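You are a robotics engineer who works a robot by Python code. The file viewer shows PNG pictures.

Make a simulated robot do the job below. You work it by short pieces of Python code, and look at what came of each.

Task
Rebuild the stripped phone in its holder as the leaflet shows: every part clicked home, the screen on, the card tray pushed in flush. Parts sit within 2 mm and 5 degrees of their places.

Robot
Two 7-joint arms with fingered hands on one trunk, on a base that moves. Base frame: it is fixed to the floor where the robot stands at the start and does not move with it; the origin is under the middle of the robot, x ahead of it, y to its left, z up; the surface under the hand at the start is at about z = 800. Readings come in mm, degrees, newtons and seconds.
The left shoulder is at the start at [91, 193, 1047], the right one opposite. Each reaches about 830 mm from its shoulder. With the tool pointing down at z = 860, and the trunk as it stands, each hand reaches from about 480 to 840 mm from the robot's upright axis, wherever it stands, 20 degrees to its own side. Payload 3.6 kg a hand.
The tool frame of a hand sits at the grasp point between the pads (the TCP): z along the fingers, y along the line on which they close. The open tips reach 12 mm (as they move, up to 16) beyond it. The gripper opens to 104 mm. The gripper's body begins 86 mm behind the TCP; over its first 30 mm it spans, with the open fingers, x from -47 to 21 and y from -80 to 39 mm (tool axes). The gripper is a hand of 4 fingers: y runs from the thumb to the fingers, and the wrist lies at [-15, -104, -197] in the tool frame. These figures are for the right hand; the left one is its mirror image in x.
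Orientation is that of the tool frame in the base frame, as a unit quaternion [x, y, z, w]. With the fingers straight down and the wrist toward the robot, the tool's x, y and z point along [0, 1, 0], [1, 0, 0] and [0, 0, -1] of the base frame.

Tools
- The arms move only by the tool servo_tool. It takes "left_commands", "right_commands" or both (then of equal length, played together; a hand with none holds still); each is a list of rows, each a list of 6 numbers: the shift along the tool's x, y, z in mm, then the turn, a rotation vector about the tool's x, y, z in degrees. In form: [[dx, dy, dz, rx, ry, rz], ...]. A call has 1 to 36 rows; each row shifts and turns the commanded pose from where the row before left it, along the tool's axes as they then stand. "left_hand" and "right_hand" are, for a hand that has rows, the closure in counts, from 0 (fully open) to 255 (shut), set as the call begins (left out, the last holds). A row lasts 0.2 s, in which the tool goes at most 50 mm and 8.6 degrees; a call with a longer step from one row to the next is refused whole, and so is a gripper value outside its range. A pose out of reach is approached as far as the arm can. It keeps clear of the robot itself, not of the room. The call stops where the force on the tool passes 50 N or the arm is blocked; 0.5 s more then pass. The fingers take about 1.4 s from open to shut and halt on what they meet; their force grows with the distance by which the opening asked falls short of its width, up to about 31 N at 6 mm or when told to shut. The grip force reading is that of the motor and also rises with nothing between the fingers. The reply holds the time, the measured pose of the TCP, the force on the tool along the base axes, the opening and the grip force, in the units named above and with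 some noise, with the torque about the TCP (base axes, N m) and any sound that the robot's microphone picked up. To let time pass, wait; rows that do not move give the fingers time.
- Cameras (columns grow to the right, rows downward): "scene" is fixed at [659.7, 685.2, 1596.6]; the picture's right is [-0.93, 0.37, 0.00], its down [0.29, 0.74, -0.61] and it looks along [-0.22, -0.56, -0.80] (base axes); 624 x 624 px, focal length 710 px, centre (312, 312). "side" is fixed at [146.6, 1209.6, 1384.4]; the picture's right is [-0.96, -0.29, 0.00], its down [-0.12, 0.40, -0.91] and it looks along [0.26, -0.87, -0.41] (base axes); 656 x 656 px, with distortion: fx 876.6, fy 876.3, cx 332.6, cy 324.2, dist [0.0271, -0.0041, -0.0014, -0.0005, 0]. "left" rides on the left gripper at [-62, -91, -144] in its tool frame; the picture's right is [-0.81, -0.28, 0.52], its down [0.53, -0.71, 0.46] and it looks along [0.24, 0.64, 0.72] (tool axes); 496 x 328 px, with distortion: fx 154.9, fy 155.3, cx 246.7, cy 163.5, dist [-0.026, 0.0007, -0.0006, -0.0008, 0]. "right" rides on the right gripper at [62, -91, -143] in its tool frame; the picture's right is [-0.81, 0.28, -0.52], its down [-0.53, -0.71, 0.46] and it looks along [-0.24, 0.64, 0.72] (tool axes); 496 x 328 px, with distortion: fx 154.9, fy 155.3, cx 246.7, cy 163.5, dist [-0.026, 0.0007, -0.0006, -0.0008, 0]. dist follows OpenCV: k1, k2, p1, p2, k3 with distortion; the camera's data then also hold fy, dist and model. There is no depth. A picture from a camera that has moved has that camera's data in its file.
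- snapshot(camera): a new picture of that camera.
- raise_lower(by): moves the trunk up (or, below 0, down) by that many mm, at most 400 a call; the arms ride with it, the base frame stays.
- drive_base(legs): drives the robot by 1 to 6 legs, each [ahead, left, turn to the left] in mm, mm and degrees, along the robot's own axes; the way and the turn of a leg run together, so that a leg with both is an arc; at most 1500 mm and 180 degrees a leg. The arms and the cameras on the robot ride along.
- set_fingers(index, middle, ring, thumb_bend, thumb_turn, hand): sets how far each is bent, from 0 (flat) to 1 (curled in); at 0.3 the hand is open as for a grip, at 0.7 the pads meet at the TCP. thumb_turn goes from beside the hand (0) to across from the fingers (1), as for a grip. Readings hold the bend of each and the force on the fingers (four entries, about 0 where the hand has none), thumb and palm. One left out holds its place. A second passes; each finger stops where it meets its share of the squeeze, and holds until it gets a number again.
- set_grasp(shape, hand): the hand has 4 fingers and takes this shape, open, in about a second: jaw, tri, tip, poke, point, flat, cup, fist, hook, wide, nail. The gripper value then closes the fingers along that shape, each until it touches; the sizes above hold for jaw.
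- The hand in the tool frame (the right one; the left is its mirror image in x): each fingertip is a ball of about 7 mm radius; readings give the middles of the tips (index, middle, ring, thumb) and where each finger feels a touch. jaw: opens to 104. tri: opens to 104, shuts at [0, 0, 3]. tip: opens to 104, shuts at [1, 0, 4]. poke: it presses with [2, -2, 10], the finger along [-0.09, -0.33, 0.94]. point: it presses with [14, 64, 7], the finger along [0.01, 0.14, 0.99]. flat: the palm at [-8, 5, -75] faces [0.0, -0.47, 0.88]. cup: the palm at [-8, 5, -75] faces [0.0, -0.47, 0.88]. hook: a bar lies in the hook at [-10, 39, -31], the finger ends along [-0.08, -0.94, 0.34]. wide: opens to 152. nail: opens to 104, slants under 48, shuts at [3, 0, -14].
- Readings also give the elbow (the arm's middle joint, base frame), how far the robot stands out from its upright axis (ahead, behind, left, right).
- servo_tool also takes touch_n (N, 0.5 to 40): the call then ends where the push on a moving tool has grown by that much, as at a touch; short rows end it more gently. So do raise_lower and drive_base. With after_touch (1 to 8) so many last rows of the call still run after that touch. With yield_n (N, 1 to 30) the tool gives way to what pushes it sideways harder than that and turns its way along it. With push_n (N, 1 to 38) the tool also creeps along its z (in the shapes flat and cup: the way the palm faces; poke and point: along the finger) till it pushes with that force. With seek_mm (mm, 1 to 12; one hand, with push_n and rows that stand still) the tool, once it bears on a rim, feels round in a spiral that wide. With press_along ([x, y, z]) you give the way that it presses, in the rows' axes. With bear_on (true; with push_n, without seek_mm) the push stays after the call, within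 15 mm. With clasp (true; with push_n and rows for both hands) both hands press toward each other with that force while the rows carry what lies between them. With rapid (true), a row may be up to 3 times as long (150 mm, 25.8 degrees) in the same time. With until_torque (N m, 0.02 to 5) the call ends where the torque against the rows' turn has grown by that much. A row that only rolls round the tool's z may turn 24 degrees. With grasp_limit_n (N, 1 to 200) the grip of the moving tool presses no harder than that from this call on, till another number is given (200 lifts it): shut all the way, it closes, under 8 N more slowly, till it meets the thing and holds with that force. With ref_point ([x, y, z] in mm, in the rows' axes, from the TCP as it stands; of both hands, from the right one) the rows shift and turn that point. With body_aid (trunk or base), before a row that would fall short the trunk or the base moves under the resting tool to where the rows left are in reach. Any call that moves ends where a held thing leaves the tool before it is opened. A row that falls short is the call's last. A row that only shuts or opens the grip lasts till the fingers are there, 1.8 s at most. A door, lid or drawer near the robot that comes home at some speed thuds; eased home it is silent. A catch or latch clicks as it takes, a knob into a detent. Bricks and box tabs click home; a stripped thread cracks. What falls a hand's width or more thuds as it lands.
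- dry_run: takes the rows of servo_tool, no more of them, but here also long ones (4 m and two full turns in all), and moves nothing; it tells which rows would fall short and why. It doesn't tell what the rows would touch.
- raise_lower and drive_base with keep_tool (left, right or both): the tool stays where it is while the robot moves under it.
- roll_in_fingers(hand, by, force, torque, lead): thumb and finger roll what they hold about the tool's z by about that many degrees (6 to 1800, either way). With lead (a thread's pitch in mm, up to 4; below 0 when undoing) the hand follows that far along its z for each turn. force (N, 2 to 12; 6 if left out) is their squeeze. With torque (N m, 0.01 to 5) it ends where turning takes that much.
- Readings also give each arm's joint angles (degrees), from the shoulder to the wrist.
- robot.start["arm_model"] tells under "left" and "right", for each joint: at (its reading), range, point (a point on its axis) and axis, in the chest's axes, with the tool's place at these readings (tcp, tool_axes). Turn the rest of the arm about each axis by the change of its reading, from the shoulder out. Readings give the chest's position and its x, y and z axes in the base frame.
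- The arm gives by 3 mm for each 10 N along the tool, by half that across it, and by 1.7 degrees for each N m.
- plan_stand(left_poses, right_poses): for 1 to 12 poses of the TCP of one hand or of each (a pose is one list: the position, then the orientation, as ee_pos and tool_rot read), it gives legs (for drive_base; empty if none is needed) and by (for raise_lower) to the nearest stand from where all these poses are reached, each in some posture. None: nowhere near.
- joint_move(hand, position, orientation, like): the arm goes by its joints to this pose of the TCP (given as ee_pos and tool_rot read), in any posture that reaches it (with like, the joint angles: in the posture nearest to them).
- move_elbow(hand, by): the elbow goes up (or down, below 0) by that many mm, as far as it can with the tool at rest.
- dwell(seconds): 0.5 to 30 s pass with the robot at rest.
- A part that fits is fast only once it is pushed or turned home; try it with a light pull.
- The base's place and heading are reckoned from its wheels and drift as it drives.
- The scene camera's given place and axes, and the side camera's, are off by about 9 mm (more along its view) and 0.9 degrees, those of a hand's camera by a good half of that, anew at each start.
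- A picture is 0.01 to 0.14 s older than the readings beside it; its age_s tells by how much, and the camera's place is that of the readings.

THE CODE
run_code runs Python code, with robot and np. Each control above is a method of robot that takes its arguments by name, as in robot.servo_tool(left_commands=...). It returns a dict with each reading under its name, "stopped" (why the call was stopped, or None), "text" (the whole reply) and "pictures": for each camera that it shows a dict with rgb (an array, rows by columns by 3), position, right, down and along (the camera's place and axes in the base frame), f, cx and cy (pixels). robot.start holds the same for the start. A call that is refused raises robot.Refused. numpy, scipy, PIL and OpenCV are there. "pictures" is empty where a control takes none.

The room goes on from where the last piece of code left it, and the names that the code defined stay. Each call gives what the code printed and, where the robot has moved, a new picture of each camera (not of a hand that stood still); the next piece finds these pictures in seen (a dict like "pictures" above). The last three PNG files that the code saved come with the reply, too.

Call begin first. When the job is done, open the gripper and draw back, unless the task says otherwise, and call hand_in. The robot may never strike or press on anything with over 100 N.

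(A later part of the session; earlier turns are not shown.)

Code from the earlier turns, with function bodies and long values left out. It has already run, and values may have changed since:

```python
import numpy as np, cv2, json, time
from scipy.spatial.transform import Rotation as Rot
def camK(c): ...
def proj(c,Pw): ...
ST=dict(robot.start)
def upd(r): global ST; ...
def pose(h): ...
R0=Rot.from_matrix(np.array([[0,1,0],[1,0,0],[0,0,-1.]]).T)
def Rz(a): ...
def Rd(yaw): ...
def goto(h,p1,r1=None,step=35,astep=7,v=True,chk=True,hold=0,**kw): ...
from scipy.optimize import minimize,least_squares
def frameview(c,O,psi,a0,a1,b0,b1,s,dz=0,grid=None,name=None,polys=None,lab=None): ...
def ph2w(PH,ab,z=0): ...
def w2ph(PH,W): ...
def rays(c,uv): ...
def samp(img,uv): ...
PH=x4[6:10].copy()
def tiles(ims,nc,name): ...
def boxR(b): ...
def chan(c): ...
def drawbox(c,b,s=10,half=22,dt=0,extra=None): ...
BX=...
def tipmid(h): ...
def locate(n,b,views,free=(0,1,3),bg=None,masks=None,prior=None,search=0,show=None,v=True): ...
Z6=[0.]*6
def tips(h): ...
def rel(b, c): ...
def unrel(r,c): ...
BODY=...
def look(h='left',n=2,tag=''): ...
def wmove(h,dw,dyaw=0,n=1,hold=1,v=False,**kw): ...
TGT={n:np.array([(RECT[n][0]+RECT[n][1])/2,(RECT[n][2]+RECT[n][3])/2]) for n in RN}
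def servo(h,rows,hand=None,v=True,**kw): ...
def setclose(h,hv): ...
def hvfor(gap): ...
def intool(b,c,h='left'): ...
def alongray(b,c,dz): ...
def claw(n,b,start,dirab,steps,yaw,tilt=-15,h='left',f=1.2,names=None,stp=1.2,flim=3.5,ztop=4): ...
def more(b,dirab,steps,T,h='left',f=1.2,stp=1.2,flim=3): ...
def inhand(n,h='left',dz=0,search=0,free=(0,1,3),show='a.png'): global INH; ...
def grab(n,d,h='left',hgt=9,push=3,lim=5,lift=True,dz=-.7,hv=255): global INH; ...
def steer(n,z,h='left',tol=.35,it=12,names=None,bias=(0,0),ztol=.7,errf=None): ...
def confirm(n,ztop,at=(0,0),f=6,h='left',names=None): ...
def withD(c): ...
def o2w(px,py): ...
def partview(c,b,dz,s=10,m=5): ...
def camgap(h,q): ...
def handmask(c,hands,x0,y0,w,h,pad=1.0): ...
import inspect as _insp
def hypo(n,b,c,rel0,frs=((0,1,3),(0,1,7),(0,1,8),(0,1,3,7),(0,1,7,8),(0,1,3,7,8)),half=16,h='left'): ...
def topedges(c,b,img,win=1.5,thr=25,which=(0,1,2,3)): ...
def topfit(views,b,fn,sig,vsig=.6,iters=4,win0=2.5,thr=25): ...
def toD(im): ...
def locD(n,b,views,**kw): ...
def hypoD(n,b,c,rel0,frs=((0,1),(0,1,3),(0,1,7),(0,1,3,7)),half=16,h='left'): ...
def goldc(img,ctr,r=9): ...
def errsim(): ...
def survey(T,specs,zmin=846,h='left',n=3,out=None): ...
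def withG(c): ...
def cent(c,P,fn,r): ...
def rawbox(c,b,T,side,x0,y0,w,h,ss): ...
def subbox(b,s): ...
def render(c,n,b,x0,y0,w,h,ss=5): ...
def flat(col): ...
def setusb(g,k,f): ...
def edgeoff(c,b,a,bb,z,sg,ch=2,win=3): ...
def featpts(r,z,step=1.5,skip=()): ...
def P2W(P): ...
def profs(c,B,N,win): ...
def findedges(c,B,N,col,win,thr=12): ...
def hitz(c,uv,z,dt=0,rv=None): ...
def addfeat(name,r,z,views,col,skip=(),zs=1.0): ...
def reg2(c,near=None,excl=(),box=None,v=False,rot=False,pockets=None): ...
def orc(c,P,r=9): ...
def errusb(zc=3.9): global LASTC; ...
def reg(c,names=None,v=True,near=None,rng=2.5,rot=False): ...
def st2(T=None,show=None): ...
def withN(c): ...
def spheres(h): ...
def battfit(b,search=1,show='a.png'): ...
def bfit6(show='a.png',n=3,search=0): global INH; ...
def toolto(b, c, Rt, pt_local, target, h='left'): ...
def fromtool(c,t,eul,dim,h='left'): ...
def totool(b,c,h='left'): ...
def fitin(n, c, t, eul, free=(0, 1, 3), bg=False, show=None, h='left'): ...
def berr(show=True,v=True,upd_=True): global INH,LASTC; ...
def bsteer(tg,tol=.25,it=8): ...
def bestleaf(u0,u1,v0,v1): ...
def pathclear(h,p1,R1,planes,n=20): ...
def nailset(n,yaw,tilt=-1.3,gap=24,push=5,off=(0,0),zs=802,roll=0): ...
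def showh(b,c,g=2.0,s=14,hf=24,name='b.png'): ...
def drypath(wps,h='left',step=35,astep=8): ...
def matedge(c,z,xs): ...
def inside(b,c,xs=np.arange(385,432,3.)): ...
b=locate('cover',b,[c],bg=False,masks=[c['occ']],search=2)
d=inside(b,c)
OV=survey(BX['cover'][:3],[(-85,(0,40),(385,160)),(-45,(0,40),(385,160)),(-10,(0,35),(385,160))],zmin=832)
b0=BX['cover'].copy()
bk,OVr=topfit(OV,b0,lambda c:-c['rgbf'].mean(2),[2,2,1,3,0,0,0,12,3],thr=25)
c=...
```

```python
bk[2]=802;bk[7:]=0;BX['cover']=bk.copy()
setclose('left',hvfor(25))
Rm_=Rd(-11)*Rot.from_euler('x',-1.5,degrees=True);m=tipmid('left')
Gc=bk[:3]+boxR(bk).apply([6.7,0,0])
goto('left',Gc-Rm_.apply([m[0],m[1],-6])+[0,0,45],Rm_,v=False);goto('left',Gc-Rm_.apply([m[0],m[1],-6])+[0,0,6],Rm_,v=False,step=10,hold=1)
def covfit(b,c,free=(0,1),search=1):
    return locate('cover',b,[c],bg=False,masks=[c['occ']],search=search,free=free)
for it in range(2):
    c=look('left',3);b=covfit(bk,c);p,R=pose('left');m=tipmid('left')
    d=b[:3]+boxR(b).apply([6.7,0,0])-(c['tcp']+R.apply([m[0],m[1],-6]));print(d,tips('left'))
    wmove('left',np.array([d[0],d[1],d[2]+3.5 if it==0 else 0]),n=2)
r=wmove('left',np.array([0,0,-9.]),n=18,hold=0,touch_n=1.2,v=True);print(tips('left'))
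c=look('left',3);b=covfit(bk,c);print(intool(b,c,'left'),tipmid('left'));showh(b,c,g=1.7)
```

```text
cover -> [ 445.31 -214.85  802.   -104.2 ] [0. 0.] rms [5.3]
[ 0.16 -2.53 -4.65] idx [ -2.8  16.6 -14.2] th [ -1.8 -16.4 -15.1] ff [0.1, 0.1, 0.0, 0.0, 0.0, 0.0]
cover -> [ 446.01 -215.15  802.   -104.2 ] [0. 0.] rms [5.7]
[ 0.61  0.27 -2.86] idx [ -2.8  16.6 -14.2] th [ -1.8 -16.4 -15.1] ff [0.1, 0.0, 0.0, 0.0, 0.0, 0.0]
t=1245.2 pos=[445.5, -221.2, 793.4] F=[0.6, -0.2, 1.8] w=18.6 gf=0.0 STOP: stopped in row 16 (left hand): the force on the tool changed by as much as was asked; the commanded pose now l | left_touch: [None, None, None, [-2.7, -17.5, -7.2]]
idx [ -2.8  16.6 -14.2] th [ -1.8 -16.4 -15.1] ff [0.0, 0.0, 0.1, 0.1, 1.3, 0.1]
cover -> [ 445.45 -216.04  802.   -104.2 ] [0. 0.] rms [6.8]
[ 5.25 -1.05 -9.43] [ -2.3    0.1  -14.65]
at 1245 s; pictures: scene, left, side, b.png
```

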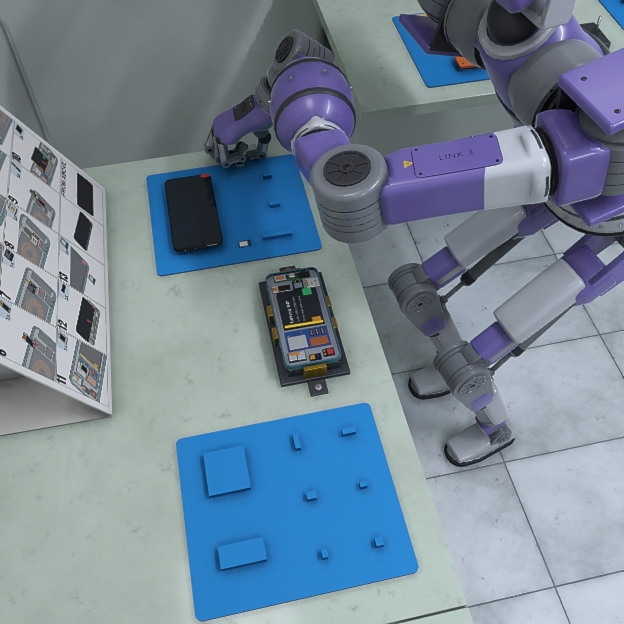

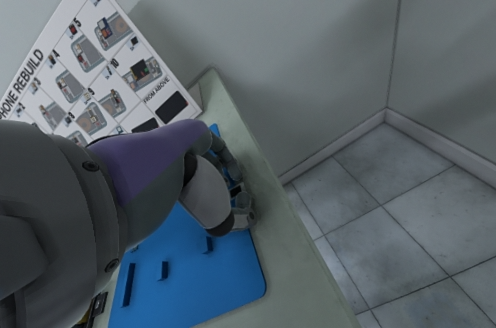

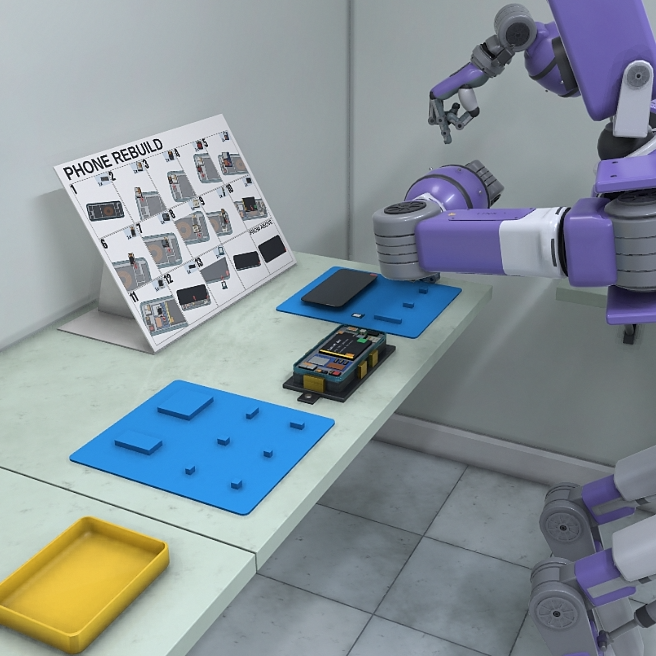

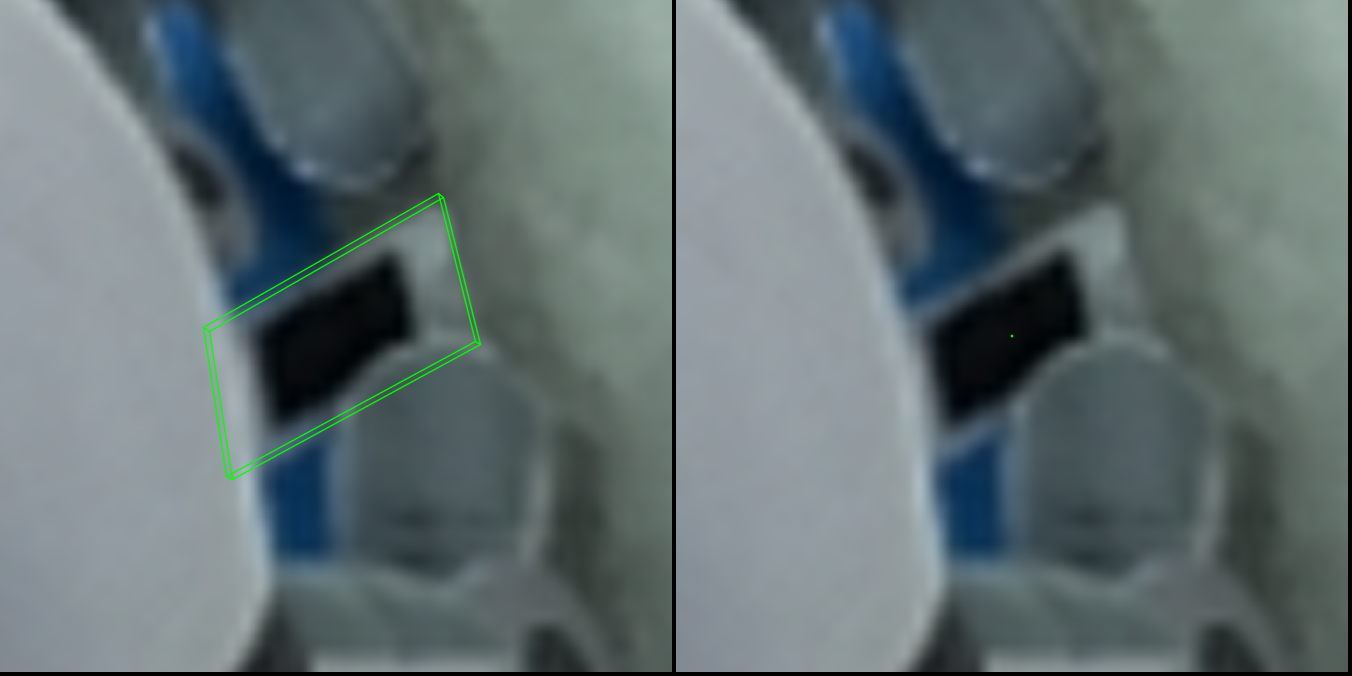

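```python
p,R=pose('left');wmove('left',R.apply([1.0,-.7,0])+[0,0,1.3],n=2,hold=2,v=True)
c=look('left',3);b=covfit(bk,c);print(intool(b,c,'left'))
r=servo('left',[Z6]*8,hand=255,grasp_limit_n=3);print(tips('left'),r.get('left_touch'))
c=look('left',3);b=covfit(b,c,(0,1,3));INH=rel(b,c);print(intool(b,c,'left'));showh(b,c,g=1.7,name='c.png')
r=wmove('left',np.array([0,0,6.]),n=3,hold=4,v=True);print(tips('left'),r.get('left_touch'))
c=look('left',3);b=covfit(unrel(INH,c),c,(0,1,3));print(intool(b,c,'left'));showh(b,c,g=1.7)
```

```text
t=1246.1 pos=[446.4, -219.3, 793.9] F=[0.2, -0.3, 1.1] w=18.5 gf=0.2 meanF=[-0.19, -0.36, 0.77] | left_touch: [None, None, None, [1.1, -17.6, -9.1]]
cover -> [ 446.62 -214.91  802.   -104.2 ] [0. 0.] rms [4.5]
[ 4.56 -0.01 -8.46]
t=1248.3 pos=[446.5, -219.2, 794.1] F=[0.1, -0.3, 0.1] w=7.4 gf=3.6 meanF=[0.09, -0.25, 0.76] | left_touch: [[-1.6, 5.7, -8.6], None, None, [-2.3, -8.5, -8.0]]
idx [ -3.    9.4 -13.2] th [ -3.3 -13.6 -14.8] ff [3.1, 0.0, 0.0, 0.0, 2.5, 0.1] [[-1.6, 5.7, -8.6], None, None, [-2.3, -8.5, -8.0]]
cover -> [ 445.19 -215.17  802.   -113.45] [0. 0.] rms [4.7]
[ 3.91 -1.41 -8.3 ]
t=1249.8 pos=[444.3, -219.5, 799.6] F=[-0.1, -0.4, 1.0] w=7.3 gf=2.8 meanF=[-0.28, -0.16, 0.17] | left_touch: [[-2.3, 6.3, -7.9], None, None, [-3.0, -8.7, -8.3]]
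idx [ -3.    9.4 -13.2] th [ -2.6 -13.3 -14.2] ff [3.3, 0.1, 0.0, 0.0, 2.3, 0.0] [[-2.3, 6.3, -7.9], None, None, [-3.0, -8.7, -8.3]]
cover -> [ 443.21 -215.53  806.95 -106.84] [ 0.01 -0.  ] rms [5.0]
[ 3.94 -1.97 -8.33]
at 1250 s; pictures: scene, left, side, c.png, b.png
```

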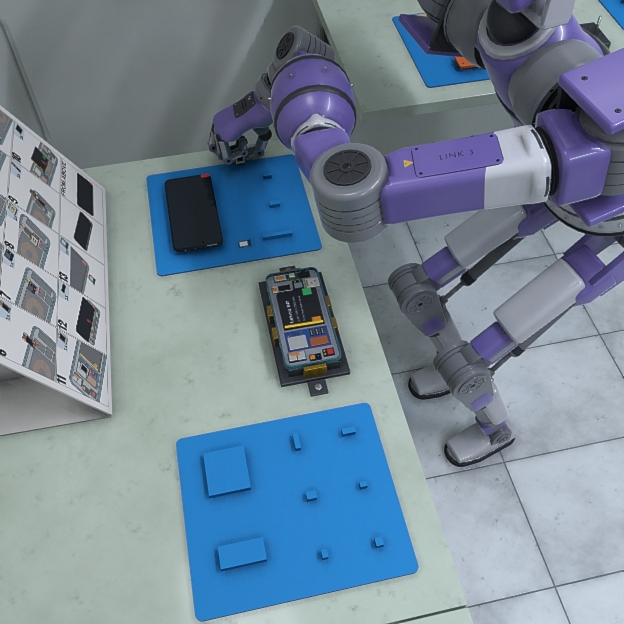

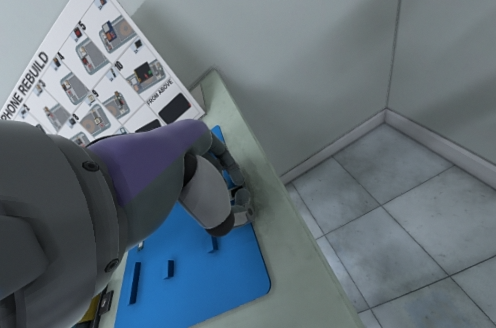

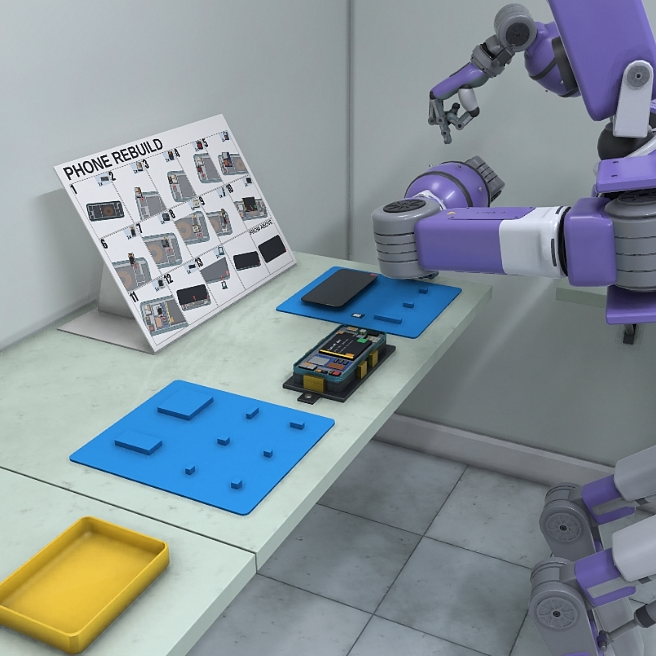

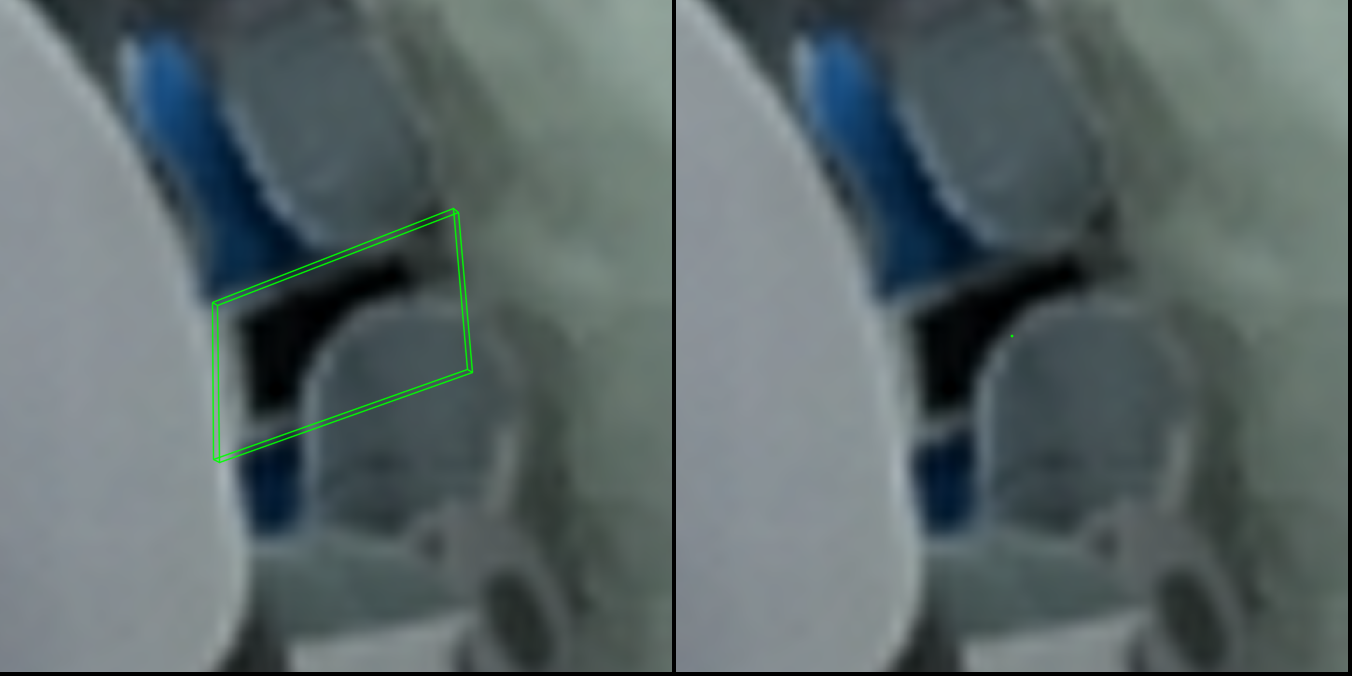

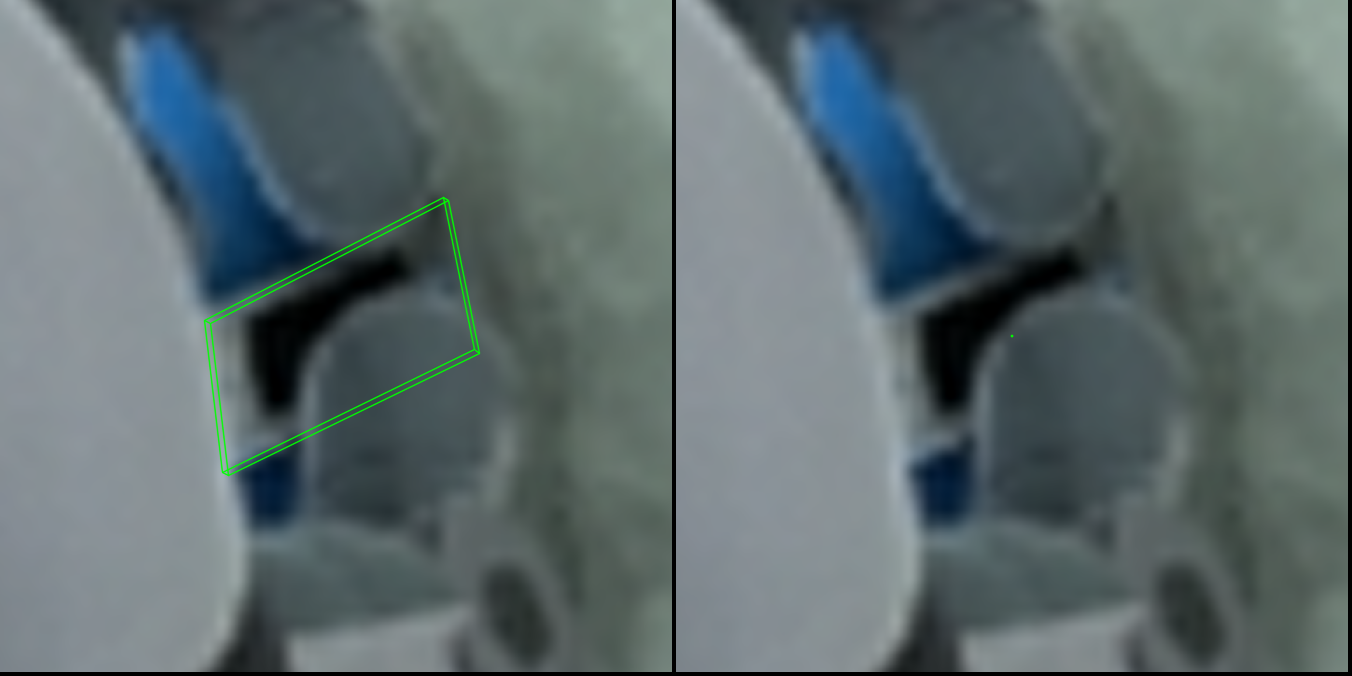

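```python
INH=rel(b,c)
r=wmove('left',np.array([0,28,3.]),n=5,hold=0,v=True)
r=wmove('left',np.array([0,0,14.]),n=3,hold=5,v=True);print(tips('left'),r.get('left_touch'))
c=look('left',4);b=unrel(INH,c)
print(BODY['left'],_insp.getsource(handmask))
hs=hypo('cover',b,c,-94)
showh(hs[0],c,g=1.7)
```

```text
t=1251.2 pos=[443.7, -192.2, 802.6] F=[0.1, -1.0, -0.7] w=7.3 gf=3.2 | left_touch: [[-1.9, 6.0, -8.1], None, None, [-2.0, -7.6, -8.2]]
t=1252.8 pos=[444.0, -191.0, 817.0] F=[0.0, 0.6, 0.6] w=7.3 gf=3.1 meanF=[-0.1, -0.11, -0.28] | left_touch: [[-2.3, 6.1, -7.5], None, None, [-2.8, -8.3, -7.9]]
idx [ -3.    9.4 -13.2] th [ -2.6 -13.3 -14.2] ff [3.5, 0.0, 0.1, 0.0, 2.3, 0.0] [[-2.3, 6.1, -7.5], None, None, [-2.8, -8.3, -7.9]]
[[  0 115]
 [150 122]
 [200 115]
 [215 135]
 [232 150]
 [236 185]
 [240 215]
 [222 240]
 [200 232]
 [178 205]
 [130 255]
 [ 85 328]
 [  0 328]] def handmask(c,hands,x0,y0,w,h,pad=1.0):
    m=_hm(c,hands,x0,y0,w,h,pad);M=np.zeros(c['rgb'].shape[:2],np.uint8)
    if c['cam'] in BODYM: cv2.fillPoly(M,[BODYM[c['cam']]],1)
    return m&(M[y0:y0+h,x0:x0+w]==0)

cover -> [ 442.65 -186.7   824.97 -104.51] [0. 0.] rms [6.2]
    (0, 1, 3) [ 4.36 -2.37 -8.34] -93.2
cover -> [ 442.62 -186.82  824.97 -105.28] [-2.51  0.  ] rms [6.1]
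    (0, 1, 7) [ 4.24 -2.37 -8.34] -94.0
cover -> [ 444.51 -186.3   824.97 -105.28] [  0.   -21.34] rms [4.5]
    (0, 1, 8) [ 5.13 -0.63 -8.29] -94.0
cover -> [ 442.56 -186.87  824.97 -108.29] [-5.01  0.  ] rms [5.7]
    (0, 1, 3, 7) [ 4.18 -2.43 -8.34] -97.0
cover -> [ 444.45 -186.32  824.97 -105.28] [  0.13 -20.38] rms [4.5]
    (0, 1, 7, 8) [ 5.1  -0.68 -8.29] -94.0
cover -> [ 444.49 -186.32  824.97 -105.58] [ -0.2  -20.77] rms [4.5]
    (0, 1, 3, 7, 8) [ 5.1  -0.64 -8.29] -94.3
at 1253 s; pictures: scene, left, side, c.png, b.png
```

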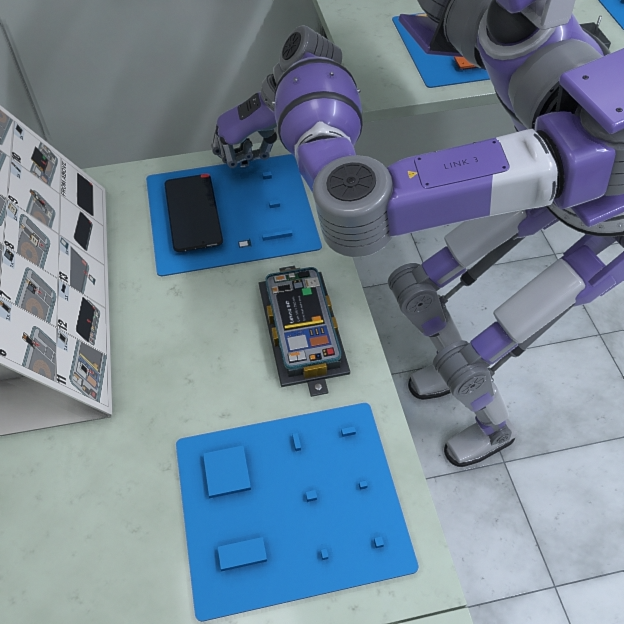

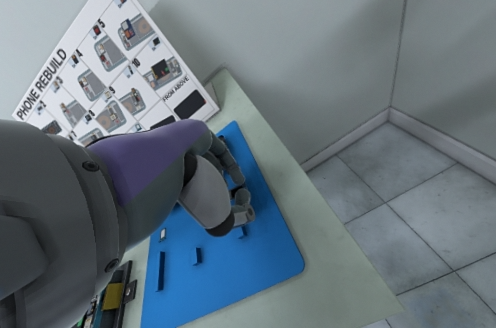

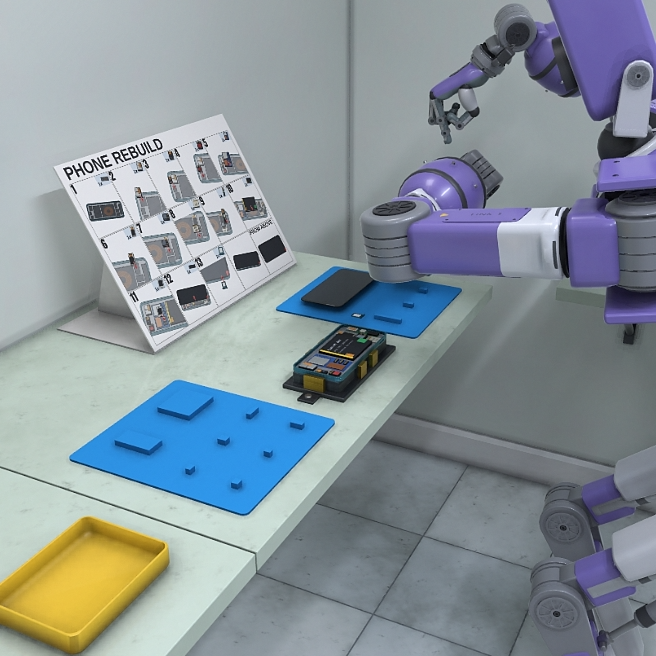

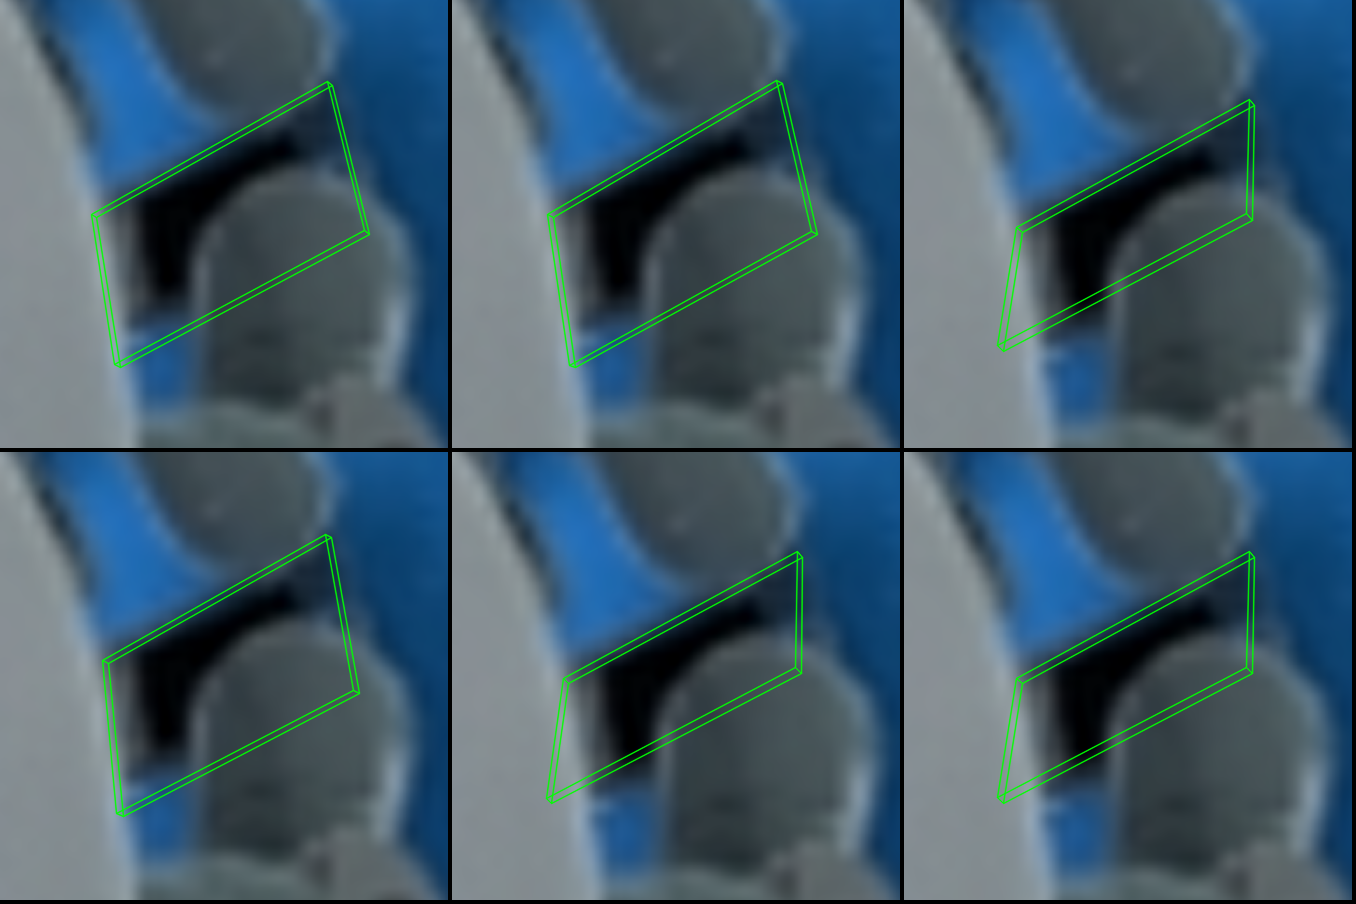

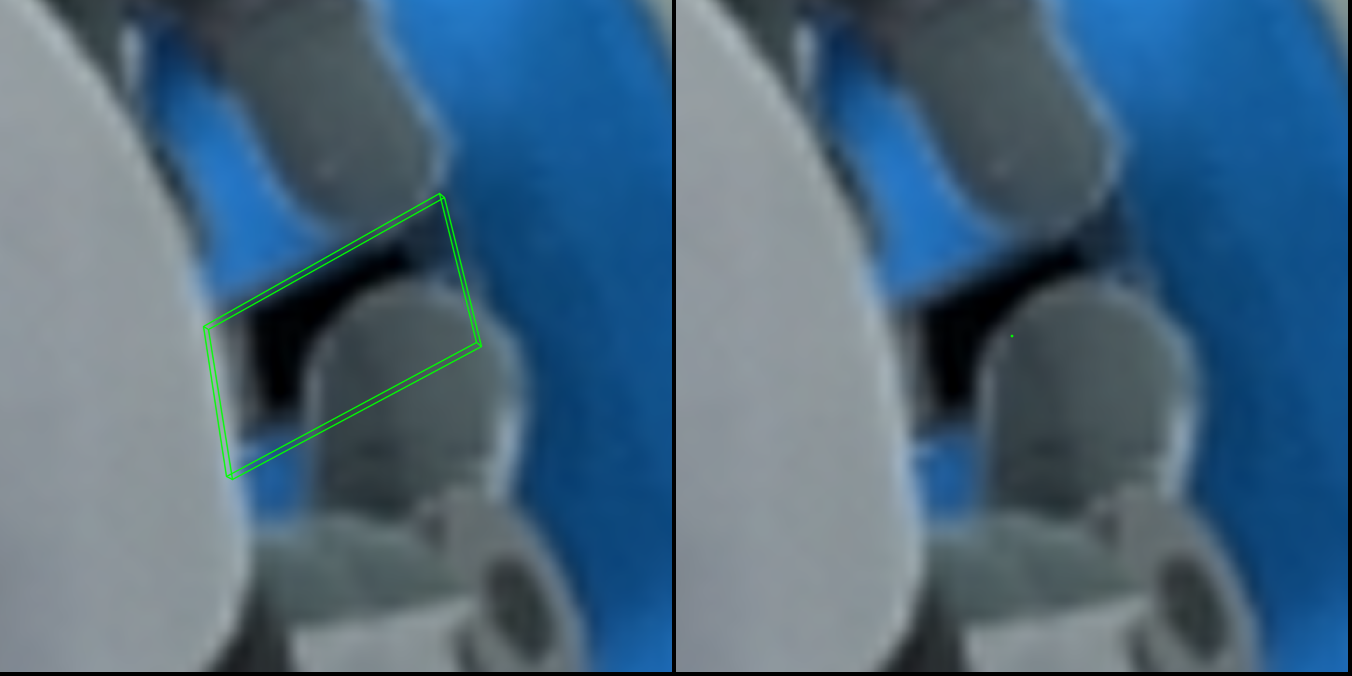

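```python
def blackfit(c,b,free=(0,1,3),prior=None,v=True):
    b=np.array(b,float);free=list(free);img=c['rgbf'].max(2);H_,W_=img.shape
    x0,y0=205,160;M=np.zeros((H_,W_),bool);M[y0:y0+70,x0:x0+70]=handmask(c,c['occ'],x0,y0,70,70,pad=.3)
    M[:y0]=True;M[:,x0+70:]=True
    for it in range(3):
        Rm=boxR(b);out=[];ts=np.linspace(-1.9,1.9,21)
        for e in range(4):
            axn=0 if e<2 else 1;sg=1 if e%2 else -1;half=(14.76,9.78)[axn]/2;oth=(9.78,14.76)[axn]/2
            for t in np.arange(-oth+1.2,oth-1.1,.6):
                Q=np.zeros((21,3));Q[:,axn]=sg*(half+ts);Q[:,1-axn]=t;Q[:,2]=.75
                uv=proj(c,Rm.apply(Q)+b[:3]);ij=np.round(uv[[2,10,17]]).astype(int)
                if not M[ij[:,1],ij[:,0]].all(): continue
                p=samp(img,uv);lo=p[:9].min();hi=p[10:].max()
                if hi-lo<12 or lo>30: continue
                th=lo+.5*min(hi-lo,40);j=np.argmin(p[:9]);j+=np.argmax(p[j:]>th)
                if j<1: continue
                f=j-1+(th-p[j-1])/(p[j]-p[j-1]);out.append((e,np.interp(f,np.arange(21),uv[:,0]),np.interp(f,np.arange(21),uv[:,1])))
        e=np.array(out);w=rays(c,e[:,1:3])@camK(c)[2];k=e[:,0].astype(int);b0=b.copy()
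        def res(y):
            bb=b0.copy();bb[free]+=y[:-1];Ri=boxR(bb).inv();o=Ri.apply(c['position']-bb[:3]);ww=Ri.apply(w);Q=o+ww*((.75-o[2])/ww[:,2])[:,None]
            return np.r_[np.where(k<2,np.abs(Q[:,0])-7.38,np.abs(Q[:,1])-4.89)-y[-1],y[-1]*.7,y[:-1]*.002]
        o=least_squares(res,np.zeros(len(free)+1),loss='soft_l1',f_scale=.2);b[free]+=o.x[:-1]
    if v: print('black',free,intool(b,c,'left'),'yaw rel',round((b[3]-(pose('left')[1]*R0.inv()).as_euler('ZYX',degrees=True)[0]+180)%360-180,1),b[7:].round(1),'n',np.bincount(k,minlength=4),'rms',np.sqrt((o.fun**2).mean()).round(2),'grow',o.x[-1].round(2))
    return b
for i in range(3):
    c=look('left',5);b=blackfit(c,unrel(INH,c));b2=blackfit(c,b,(0,1,3,7));upd(robot.dwell(seconds=2))
bb=b2.copy();bb[4:6]=[14.76,9.78];showh(bb,c,g=2.2,s=20,hf=16)
```

```text
black [0, 1, 3] [ 3.84 -1.95 -8.32] yaw rel -97.3 [ 0.1 -0.1] n [ 0  3  2 15] rms 0.12 grow 0.08
black [0, 1, 3, 7] [ 2.97 -1.25 -8.3 ] yaw rel -64.6 [35.9 -0.1] n [ 0  5  0 14] rms 0.08 grow -0.0
black [0, 1, 3] [ 3.65 -2.04 -8.29] yaw rel -97.7 [0.1 0. ] n [ 0  3  2 14] rms 0.14 grow -0.02
black [0, 1, 3, 7] [ 3.07 -1.46 -8.27] yaw rel -66.6 [33.8  0. ] n [ 0  4  0 15] rms 0.09 grow -0.0
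black [0, 1, 3] [ 3.67 -1.99 -8.29] yaw rel -97.2 [0.1 0. ] n [ 0  3  2 14] rms 0.13 grow 0.03
black [0, 1, 3, 7] [ 2.69 -1.31 -8.27] yaw rel -62.8 [37.3  0. ] n [ 0  5  0 15] rms 0.07 grow -0.0
at 1259 s; pictures: scene, side, b.png
```

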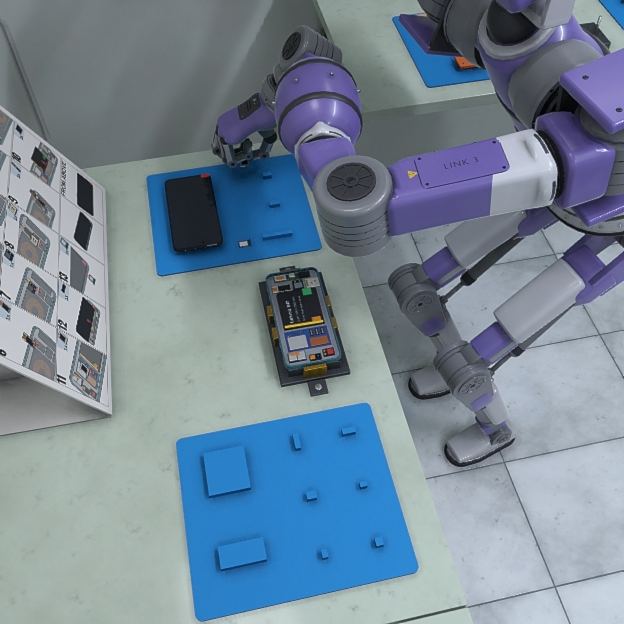

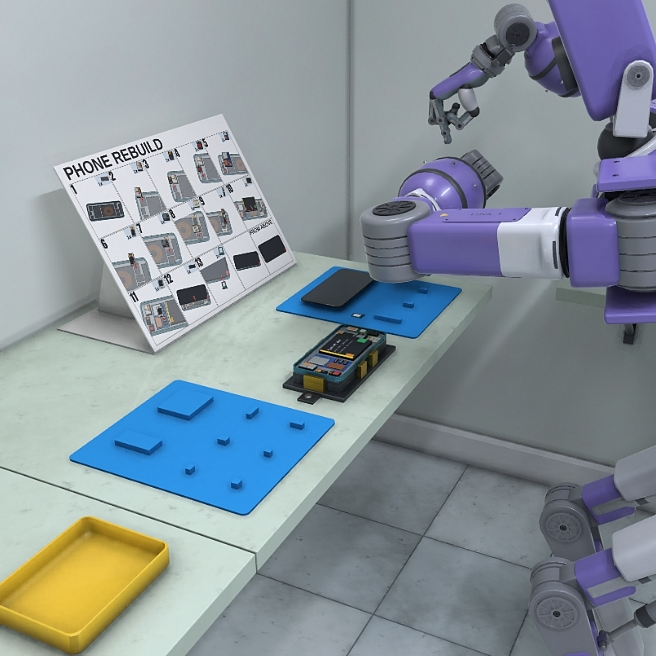

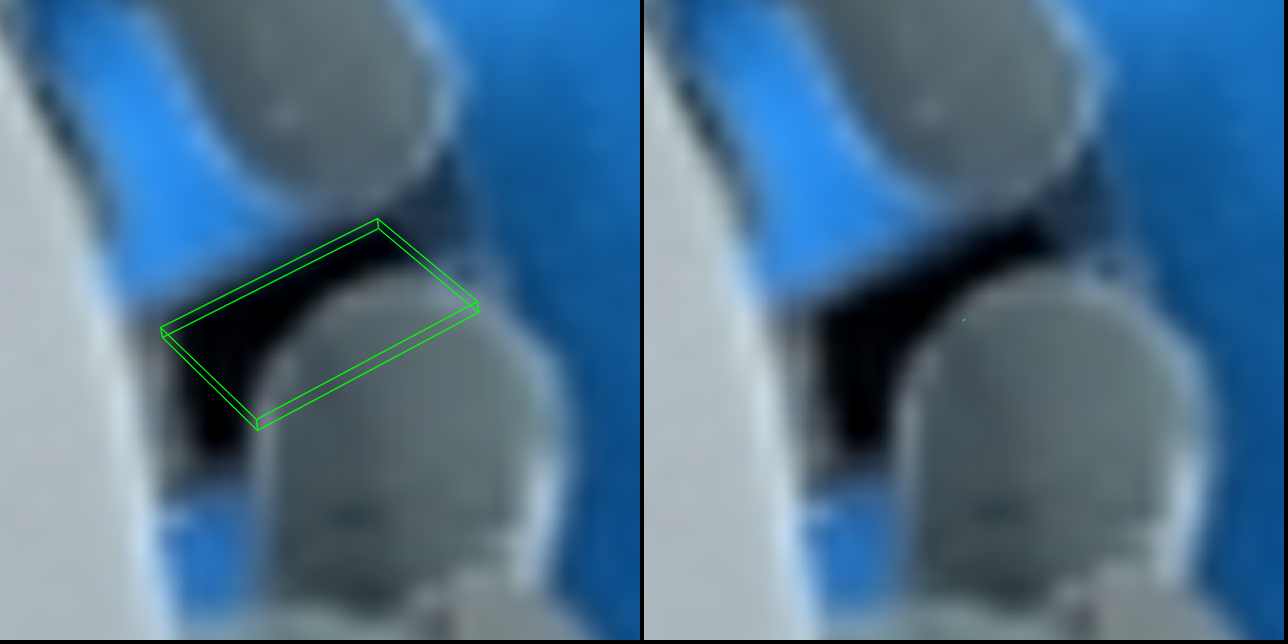

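```python
src=_insp.getsource(blackfit).replace("handmask(c,c['occ'],x0,y0,70,70,pad=.3)","_hm(c,c['occ'],x0,y0,70,70,.3)").replace("hi=p[10:].max()","hi=p[10:17].max()")
exec(src)
c=look('left',8);b=blackfit(c,unrel(INH,c));b2=blackfit(c,b,(0,1,3,7));b3=blackfit(c,b,(0,1,3,8));b4=blackfit(c,b,(0,1,2,3))
ims=[];cc=dict(c);cc['rgb']=np.clip(c['rgbf']*2.4,0,255).astype(np.uint8)
for bb in (b,b2):
    bb=bb.copy();bq=bb.copy();bq[4:7]=[14.76,9.78,.001];bq[2]+=.75;ims.append(drawbox(cc,bb,24,16,extra=[bq]))
tiles(ims,2,'b.png')
```

```text
black [0, 1, 3] [ 4.45 -1.96 -8.29] yaw rel -96.9 [0.1 0. ] n [13  2  3 16] rms 0.18 grow 0.0
black [0, 1, 3, 7] [ 4.03 -1.94 -8.29] yaw rel -91.0 [9.5 0. ] n [13  3  2 16] rms 0.1 grow -0.07
black [0, 1, 3, 8] [ 4.41 -1.93 -8.29] yaw rel -96.8 [ 0.1 -1.8] n [13  2  3 16] rms 0.17 grow 0.06
black [0, 1, 2, 3] [ -3.71 -12.49 -23.54] yaw rel -95.1 [0.1 0. ] n [13  4  3 12] rms 0.17 grow -0.49
at 1259 s; pictures: b.png
```

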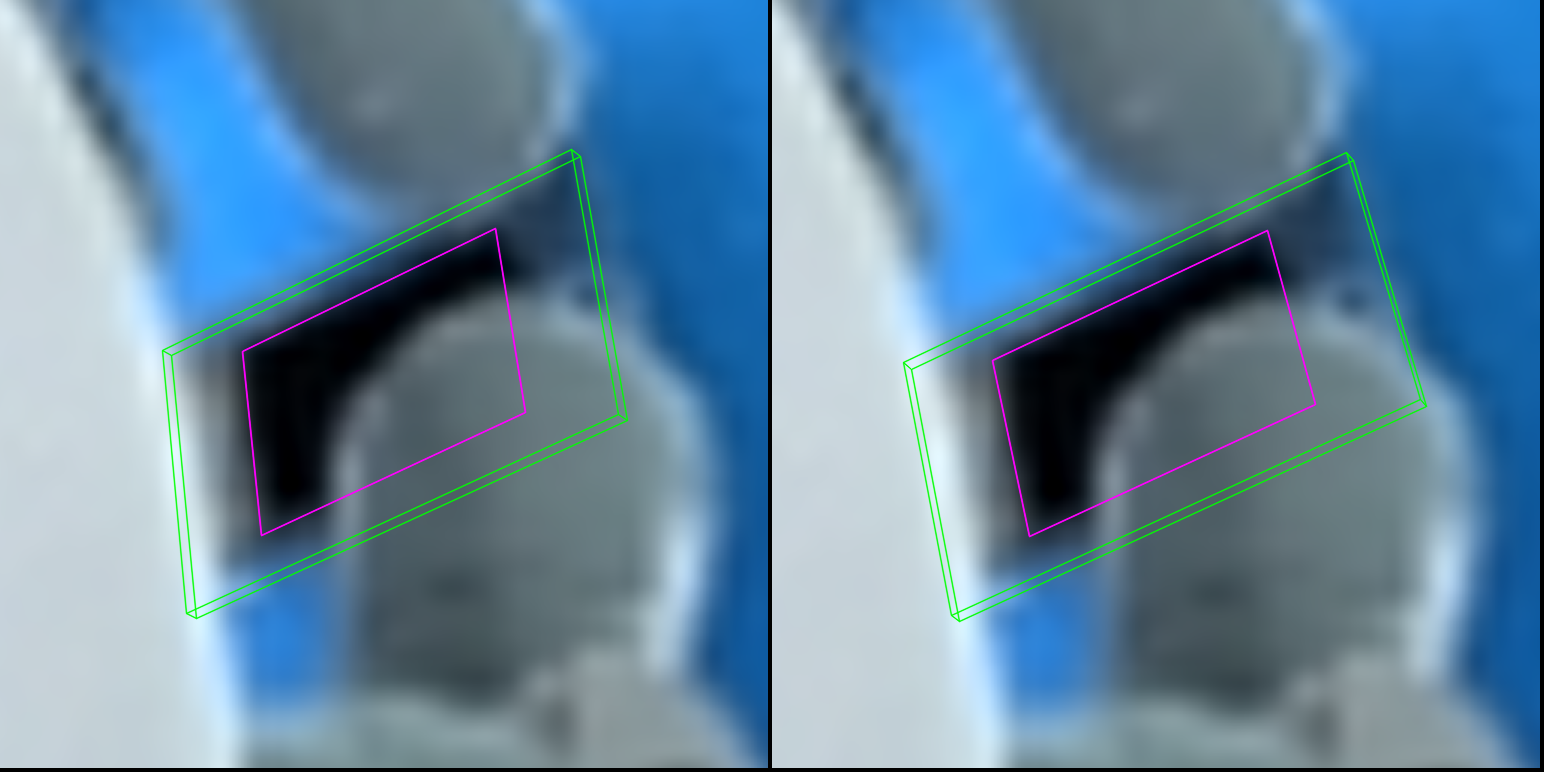

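```python
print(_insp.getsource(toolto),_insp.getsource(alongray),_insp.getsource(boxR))
b=alongray(b2,c,.4);print(intool(b,c,'left'));INH=rel(b,c)
Rt=Rz(PH[3])*Rot.from_euler('x',2.5,degrees=True)
print('thumb side z',Rt.apply([0,-1,0]))
if Rt.apply([0,-1,0])[2]<0: Rt=Rz(PH[3])*Rot.from_euler('x',-2.5,degrees=True)
o=toolto(b,c,Rt,[0,0,0],ph2w(PH,TGT['cover'],16));print(o)
```

```text
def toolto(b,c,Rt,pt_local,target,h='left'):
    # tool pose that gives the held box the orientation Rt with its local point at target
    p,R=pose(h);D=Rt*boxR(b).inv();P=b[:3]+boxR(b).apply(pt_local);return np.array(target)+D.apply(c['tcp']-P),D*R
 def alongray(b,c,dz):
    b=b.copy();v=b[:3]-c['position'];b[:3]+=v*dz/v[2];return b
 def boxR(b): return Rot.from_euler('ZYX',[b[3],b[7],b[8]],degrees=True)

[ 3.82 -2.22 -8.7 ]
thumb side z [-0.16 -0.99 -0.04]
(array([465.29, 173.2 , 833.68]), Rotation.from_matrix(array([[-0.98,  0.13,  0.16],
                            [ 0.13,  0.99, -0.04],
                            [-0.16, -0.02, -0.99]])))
at 1259 s; pictures: none, as the robot has not moved
```

```python
p1,R1=o
p=pose('left')[0]
goto('left',[p[0]+15,p[1]+10,850],v=False,step=12)
goto('left',[475,20,858],Rd(20),v=False,step=18,astep=5)
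goto('left',[p1[0],p1[1],858],R1,v=False,step=18,astep=5);print(tips('left'),ST['left_joint angles'])
goto('left',p1,R1,step=8,hold=2)
def cerr(v=True,show=True,free=(0,1,3,7)):
    global LASTC
    c=look('left',4);b=unrel(INH,c)
    if v: blackfit(c,b,free)
    c=reg2(c,near=TGT['cover'],box=b,rot=True,v=v);LASTC=c;b=unrel(INH,c)
    e=w2ph(PH,b[:3])-np.r_[TGT['cover'],0];ey=(b[3]-PH[3]+180)%360-180
    if v: print('err',e,round(ey,2),b[7:],tips('left'),ST.get('left_touch'))
    if show:
        cc=dict(c);cc['rgb']=np.clip(c['rgbf']*1.8,0,255).astype(np.uint8);tg=np.r_[ph2w(PH,TGT['cover'],1.3),PH[3],24,14,.01,0,0]
        tiles([drawbox(cc,b,12,30,extra=[tg]),drawbox(cc,b*[1,1,1,1,1e-3,1e-3,1e-3,1,1],12,30)],2,'a.png')
    return e,ey,b
e,ey,b=cerr()
```

```text
idx [ -3.    9.4 -13.2] th [ -2.6 -13.3 -14.2] ff [5.3, 0.0, 0.1, 0.0, 2.3, 0.0] [148.7, 34.3, -114.8, 124.5, 84.3, -103.8, 170.8]
t=1266.9 pos=[465.7, 173.0, 835.3] F=[0.4, 0.4, -0.2] w=7.0 gf=2.7 meanF=[-0.27, 0.1, 0.24] | left_touch: [[-2.2, 5.5, -8.2], None, None, [-2.9, -8.3, -7.3]]
black [0, 1, 3, 7] [ 3.94 -2.4  -8.71] yaw rel -92.2 [ 1.1 -2. ] n [13  2  2 16] rms 0.13 grow -0.69
reg2 n 221 of 224 shift [-2.06  0.88 -1.4 ] med 0.06
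err [-1.09  0.73 15.72] 0.07 [-0.38 -1.96] idx [ -3.    9.4 -13.2] th [ -2.6 -13.3 -14.2] ff [5.3, 0.0, 0.0, 0.0, 2.2, 0.0] [[-2.2, 5.5, -8.2], None, None, [-2.9, -8.3, -7.3]]
at 1267 s; pictures: scene, left, side, a.png
```

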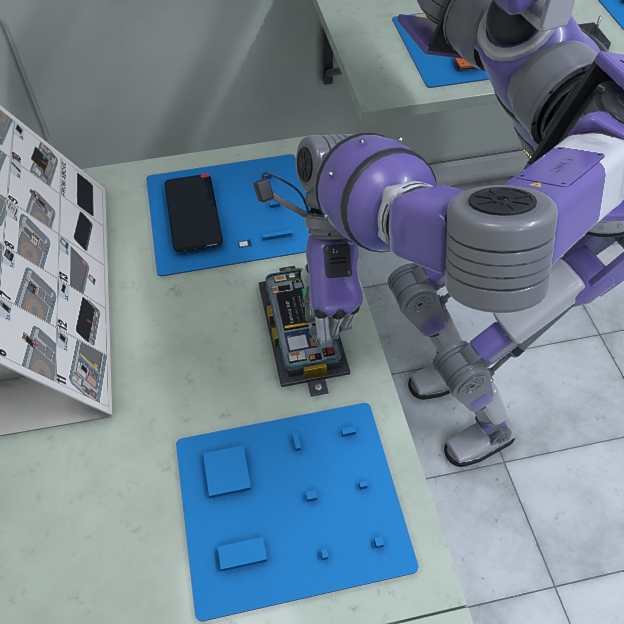

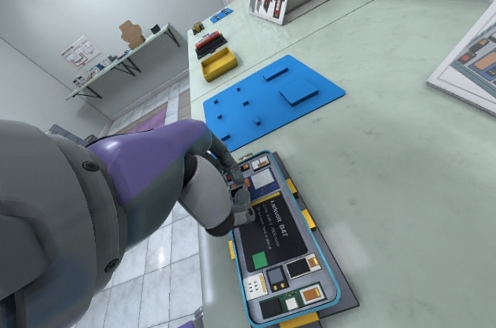

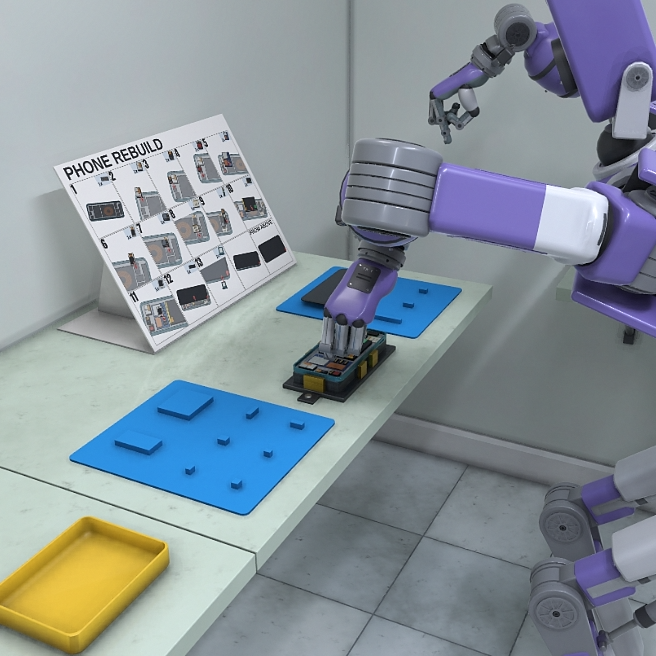

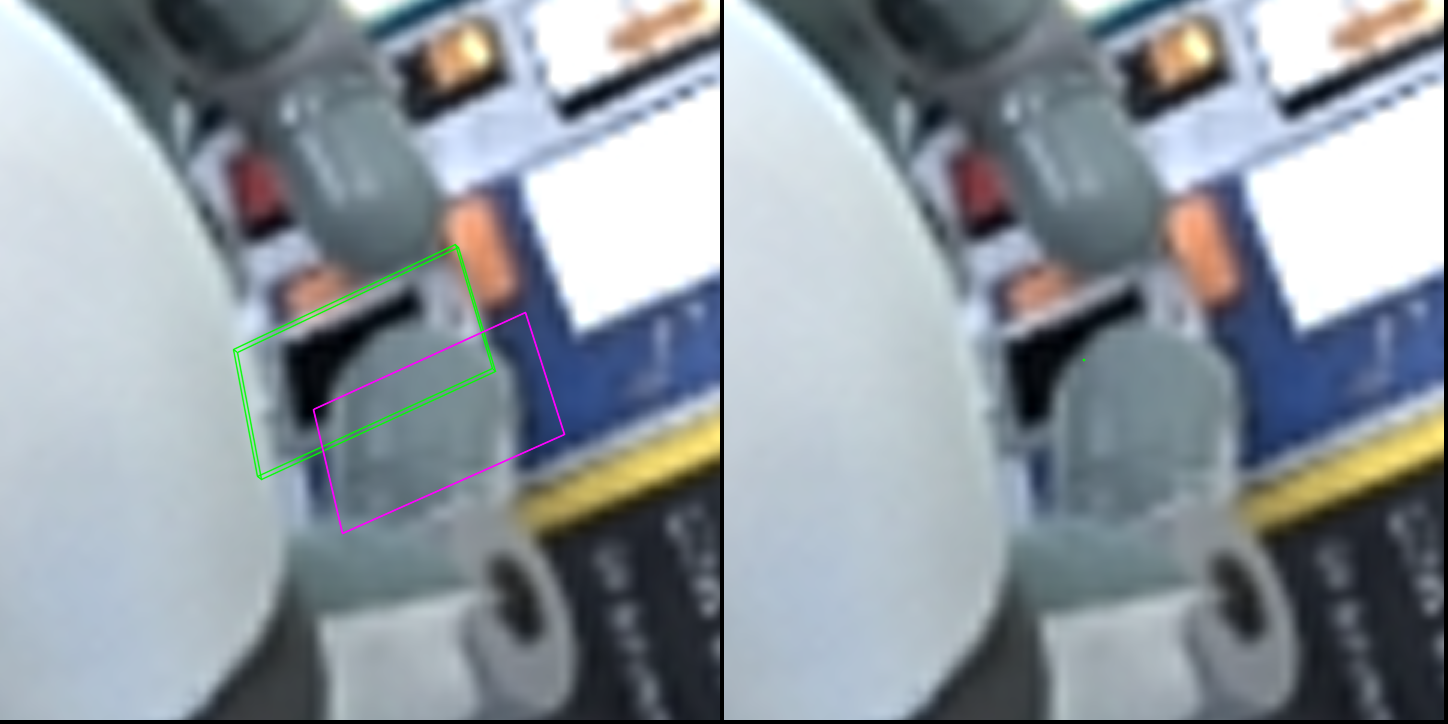

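```python
e,ey,b=steer('cover',5.5,bias=(.2,-.5),errf=lambda:cerr(False,False))
r=wmove('left',np.array([0,0,-4.]),n=10,hold=0,touch_n=.8,v=True)
e,ey,b=cerr()
```

```text
steer [[-1.3, 1.2, 10.2], [-0.0, -0.0, 0.2]] final [ 0.16 -0.5   5.67] 0.09
t=1269.5 pos=[466.7, 170.6, 822.0] F=[-0.1, -1.1, -0.1] w=7.5 gf=2.8 STOP: stopped in row 5 (left hand): the force on the tool changed by as much as was asked; the commanded pose now li | left_touch: [[-2.8, 5.2, -8.1], None, None, [-3.0, -8.6, -8.1]]
black [0, 1, 3, 7] [ 3.42 -2.56 -8.63] yaw rel -91.1 [ 0.2 -2. ] n [11  3  0 19] rms 0.12 grow -0.54
reg2 n 207 of 210 shift [-1.31  1.41  0.19] med 0.07
err [ 0.06 -0.52  4.52] 0.09 [-0.32 -1.93] idx [ -3.7  10.  -14.2] th [ -2.9 -14.3 -15.2] ff [6.9, 0.0, 0.0, 0.0, 3.1, 0.1] [[-2.8, 5.2, -8.1], None, None, [-3.0, -8.6, -8.1]]
at 1269 s; pictures: scene, left, side, a.png
```

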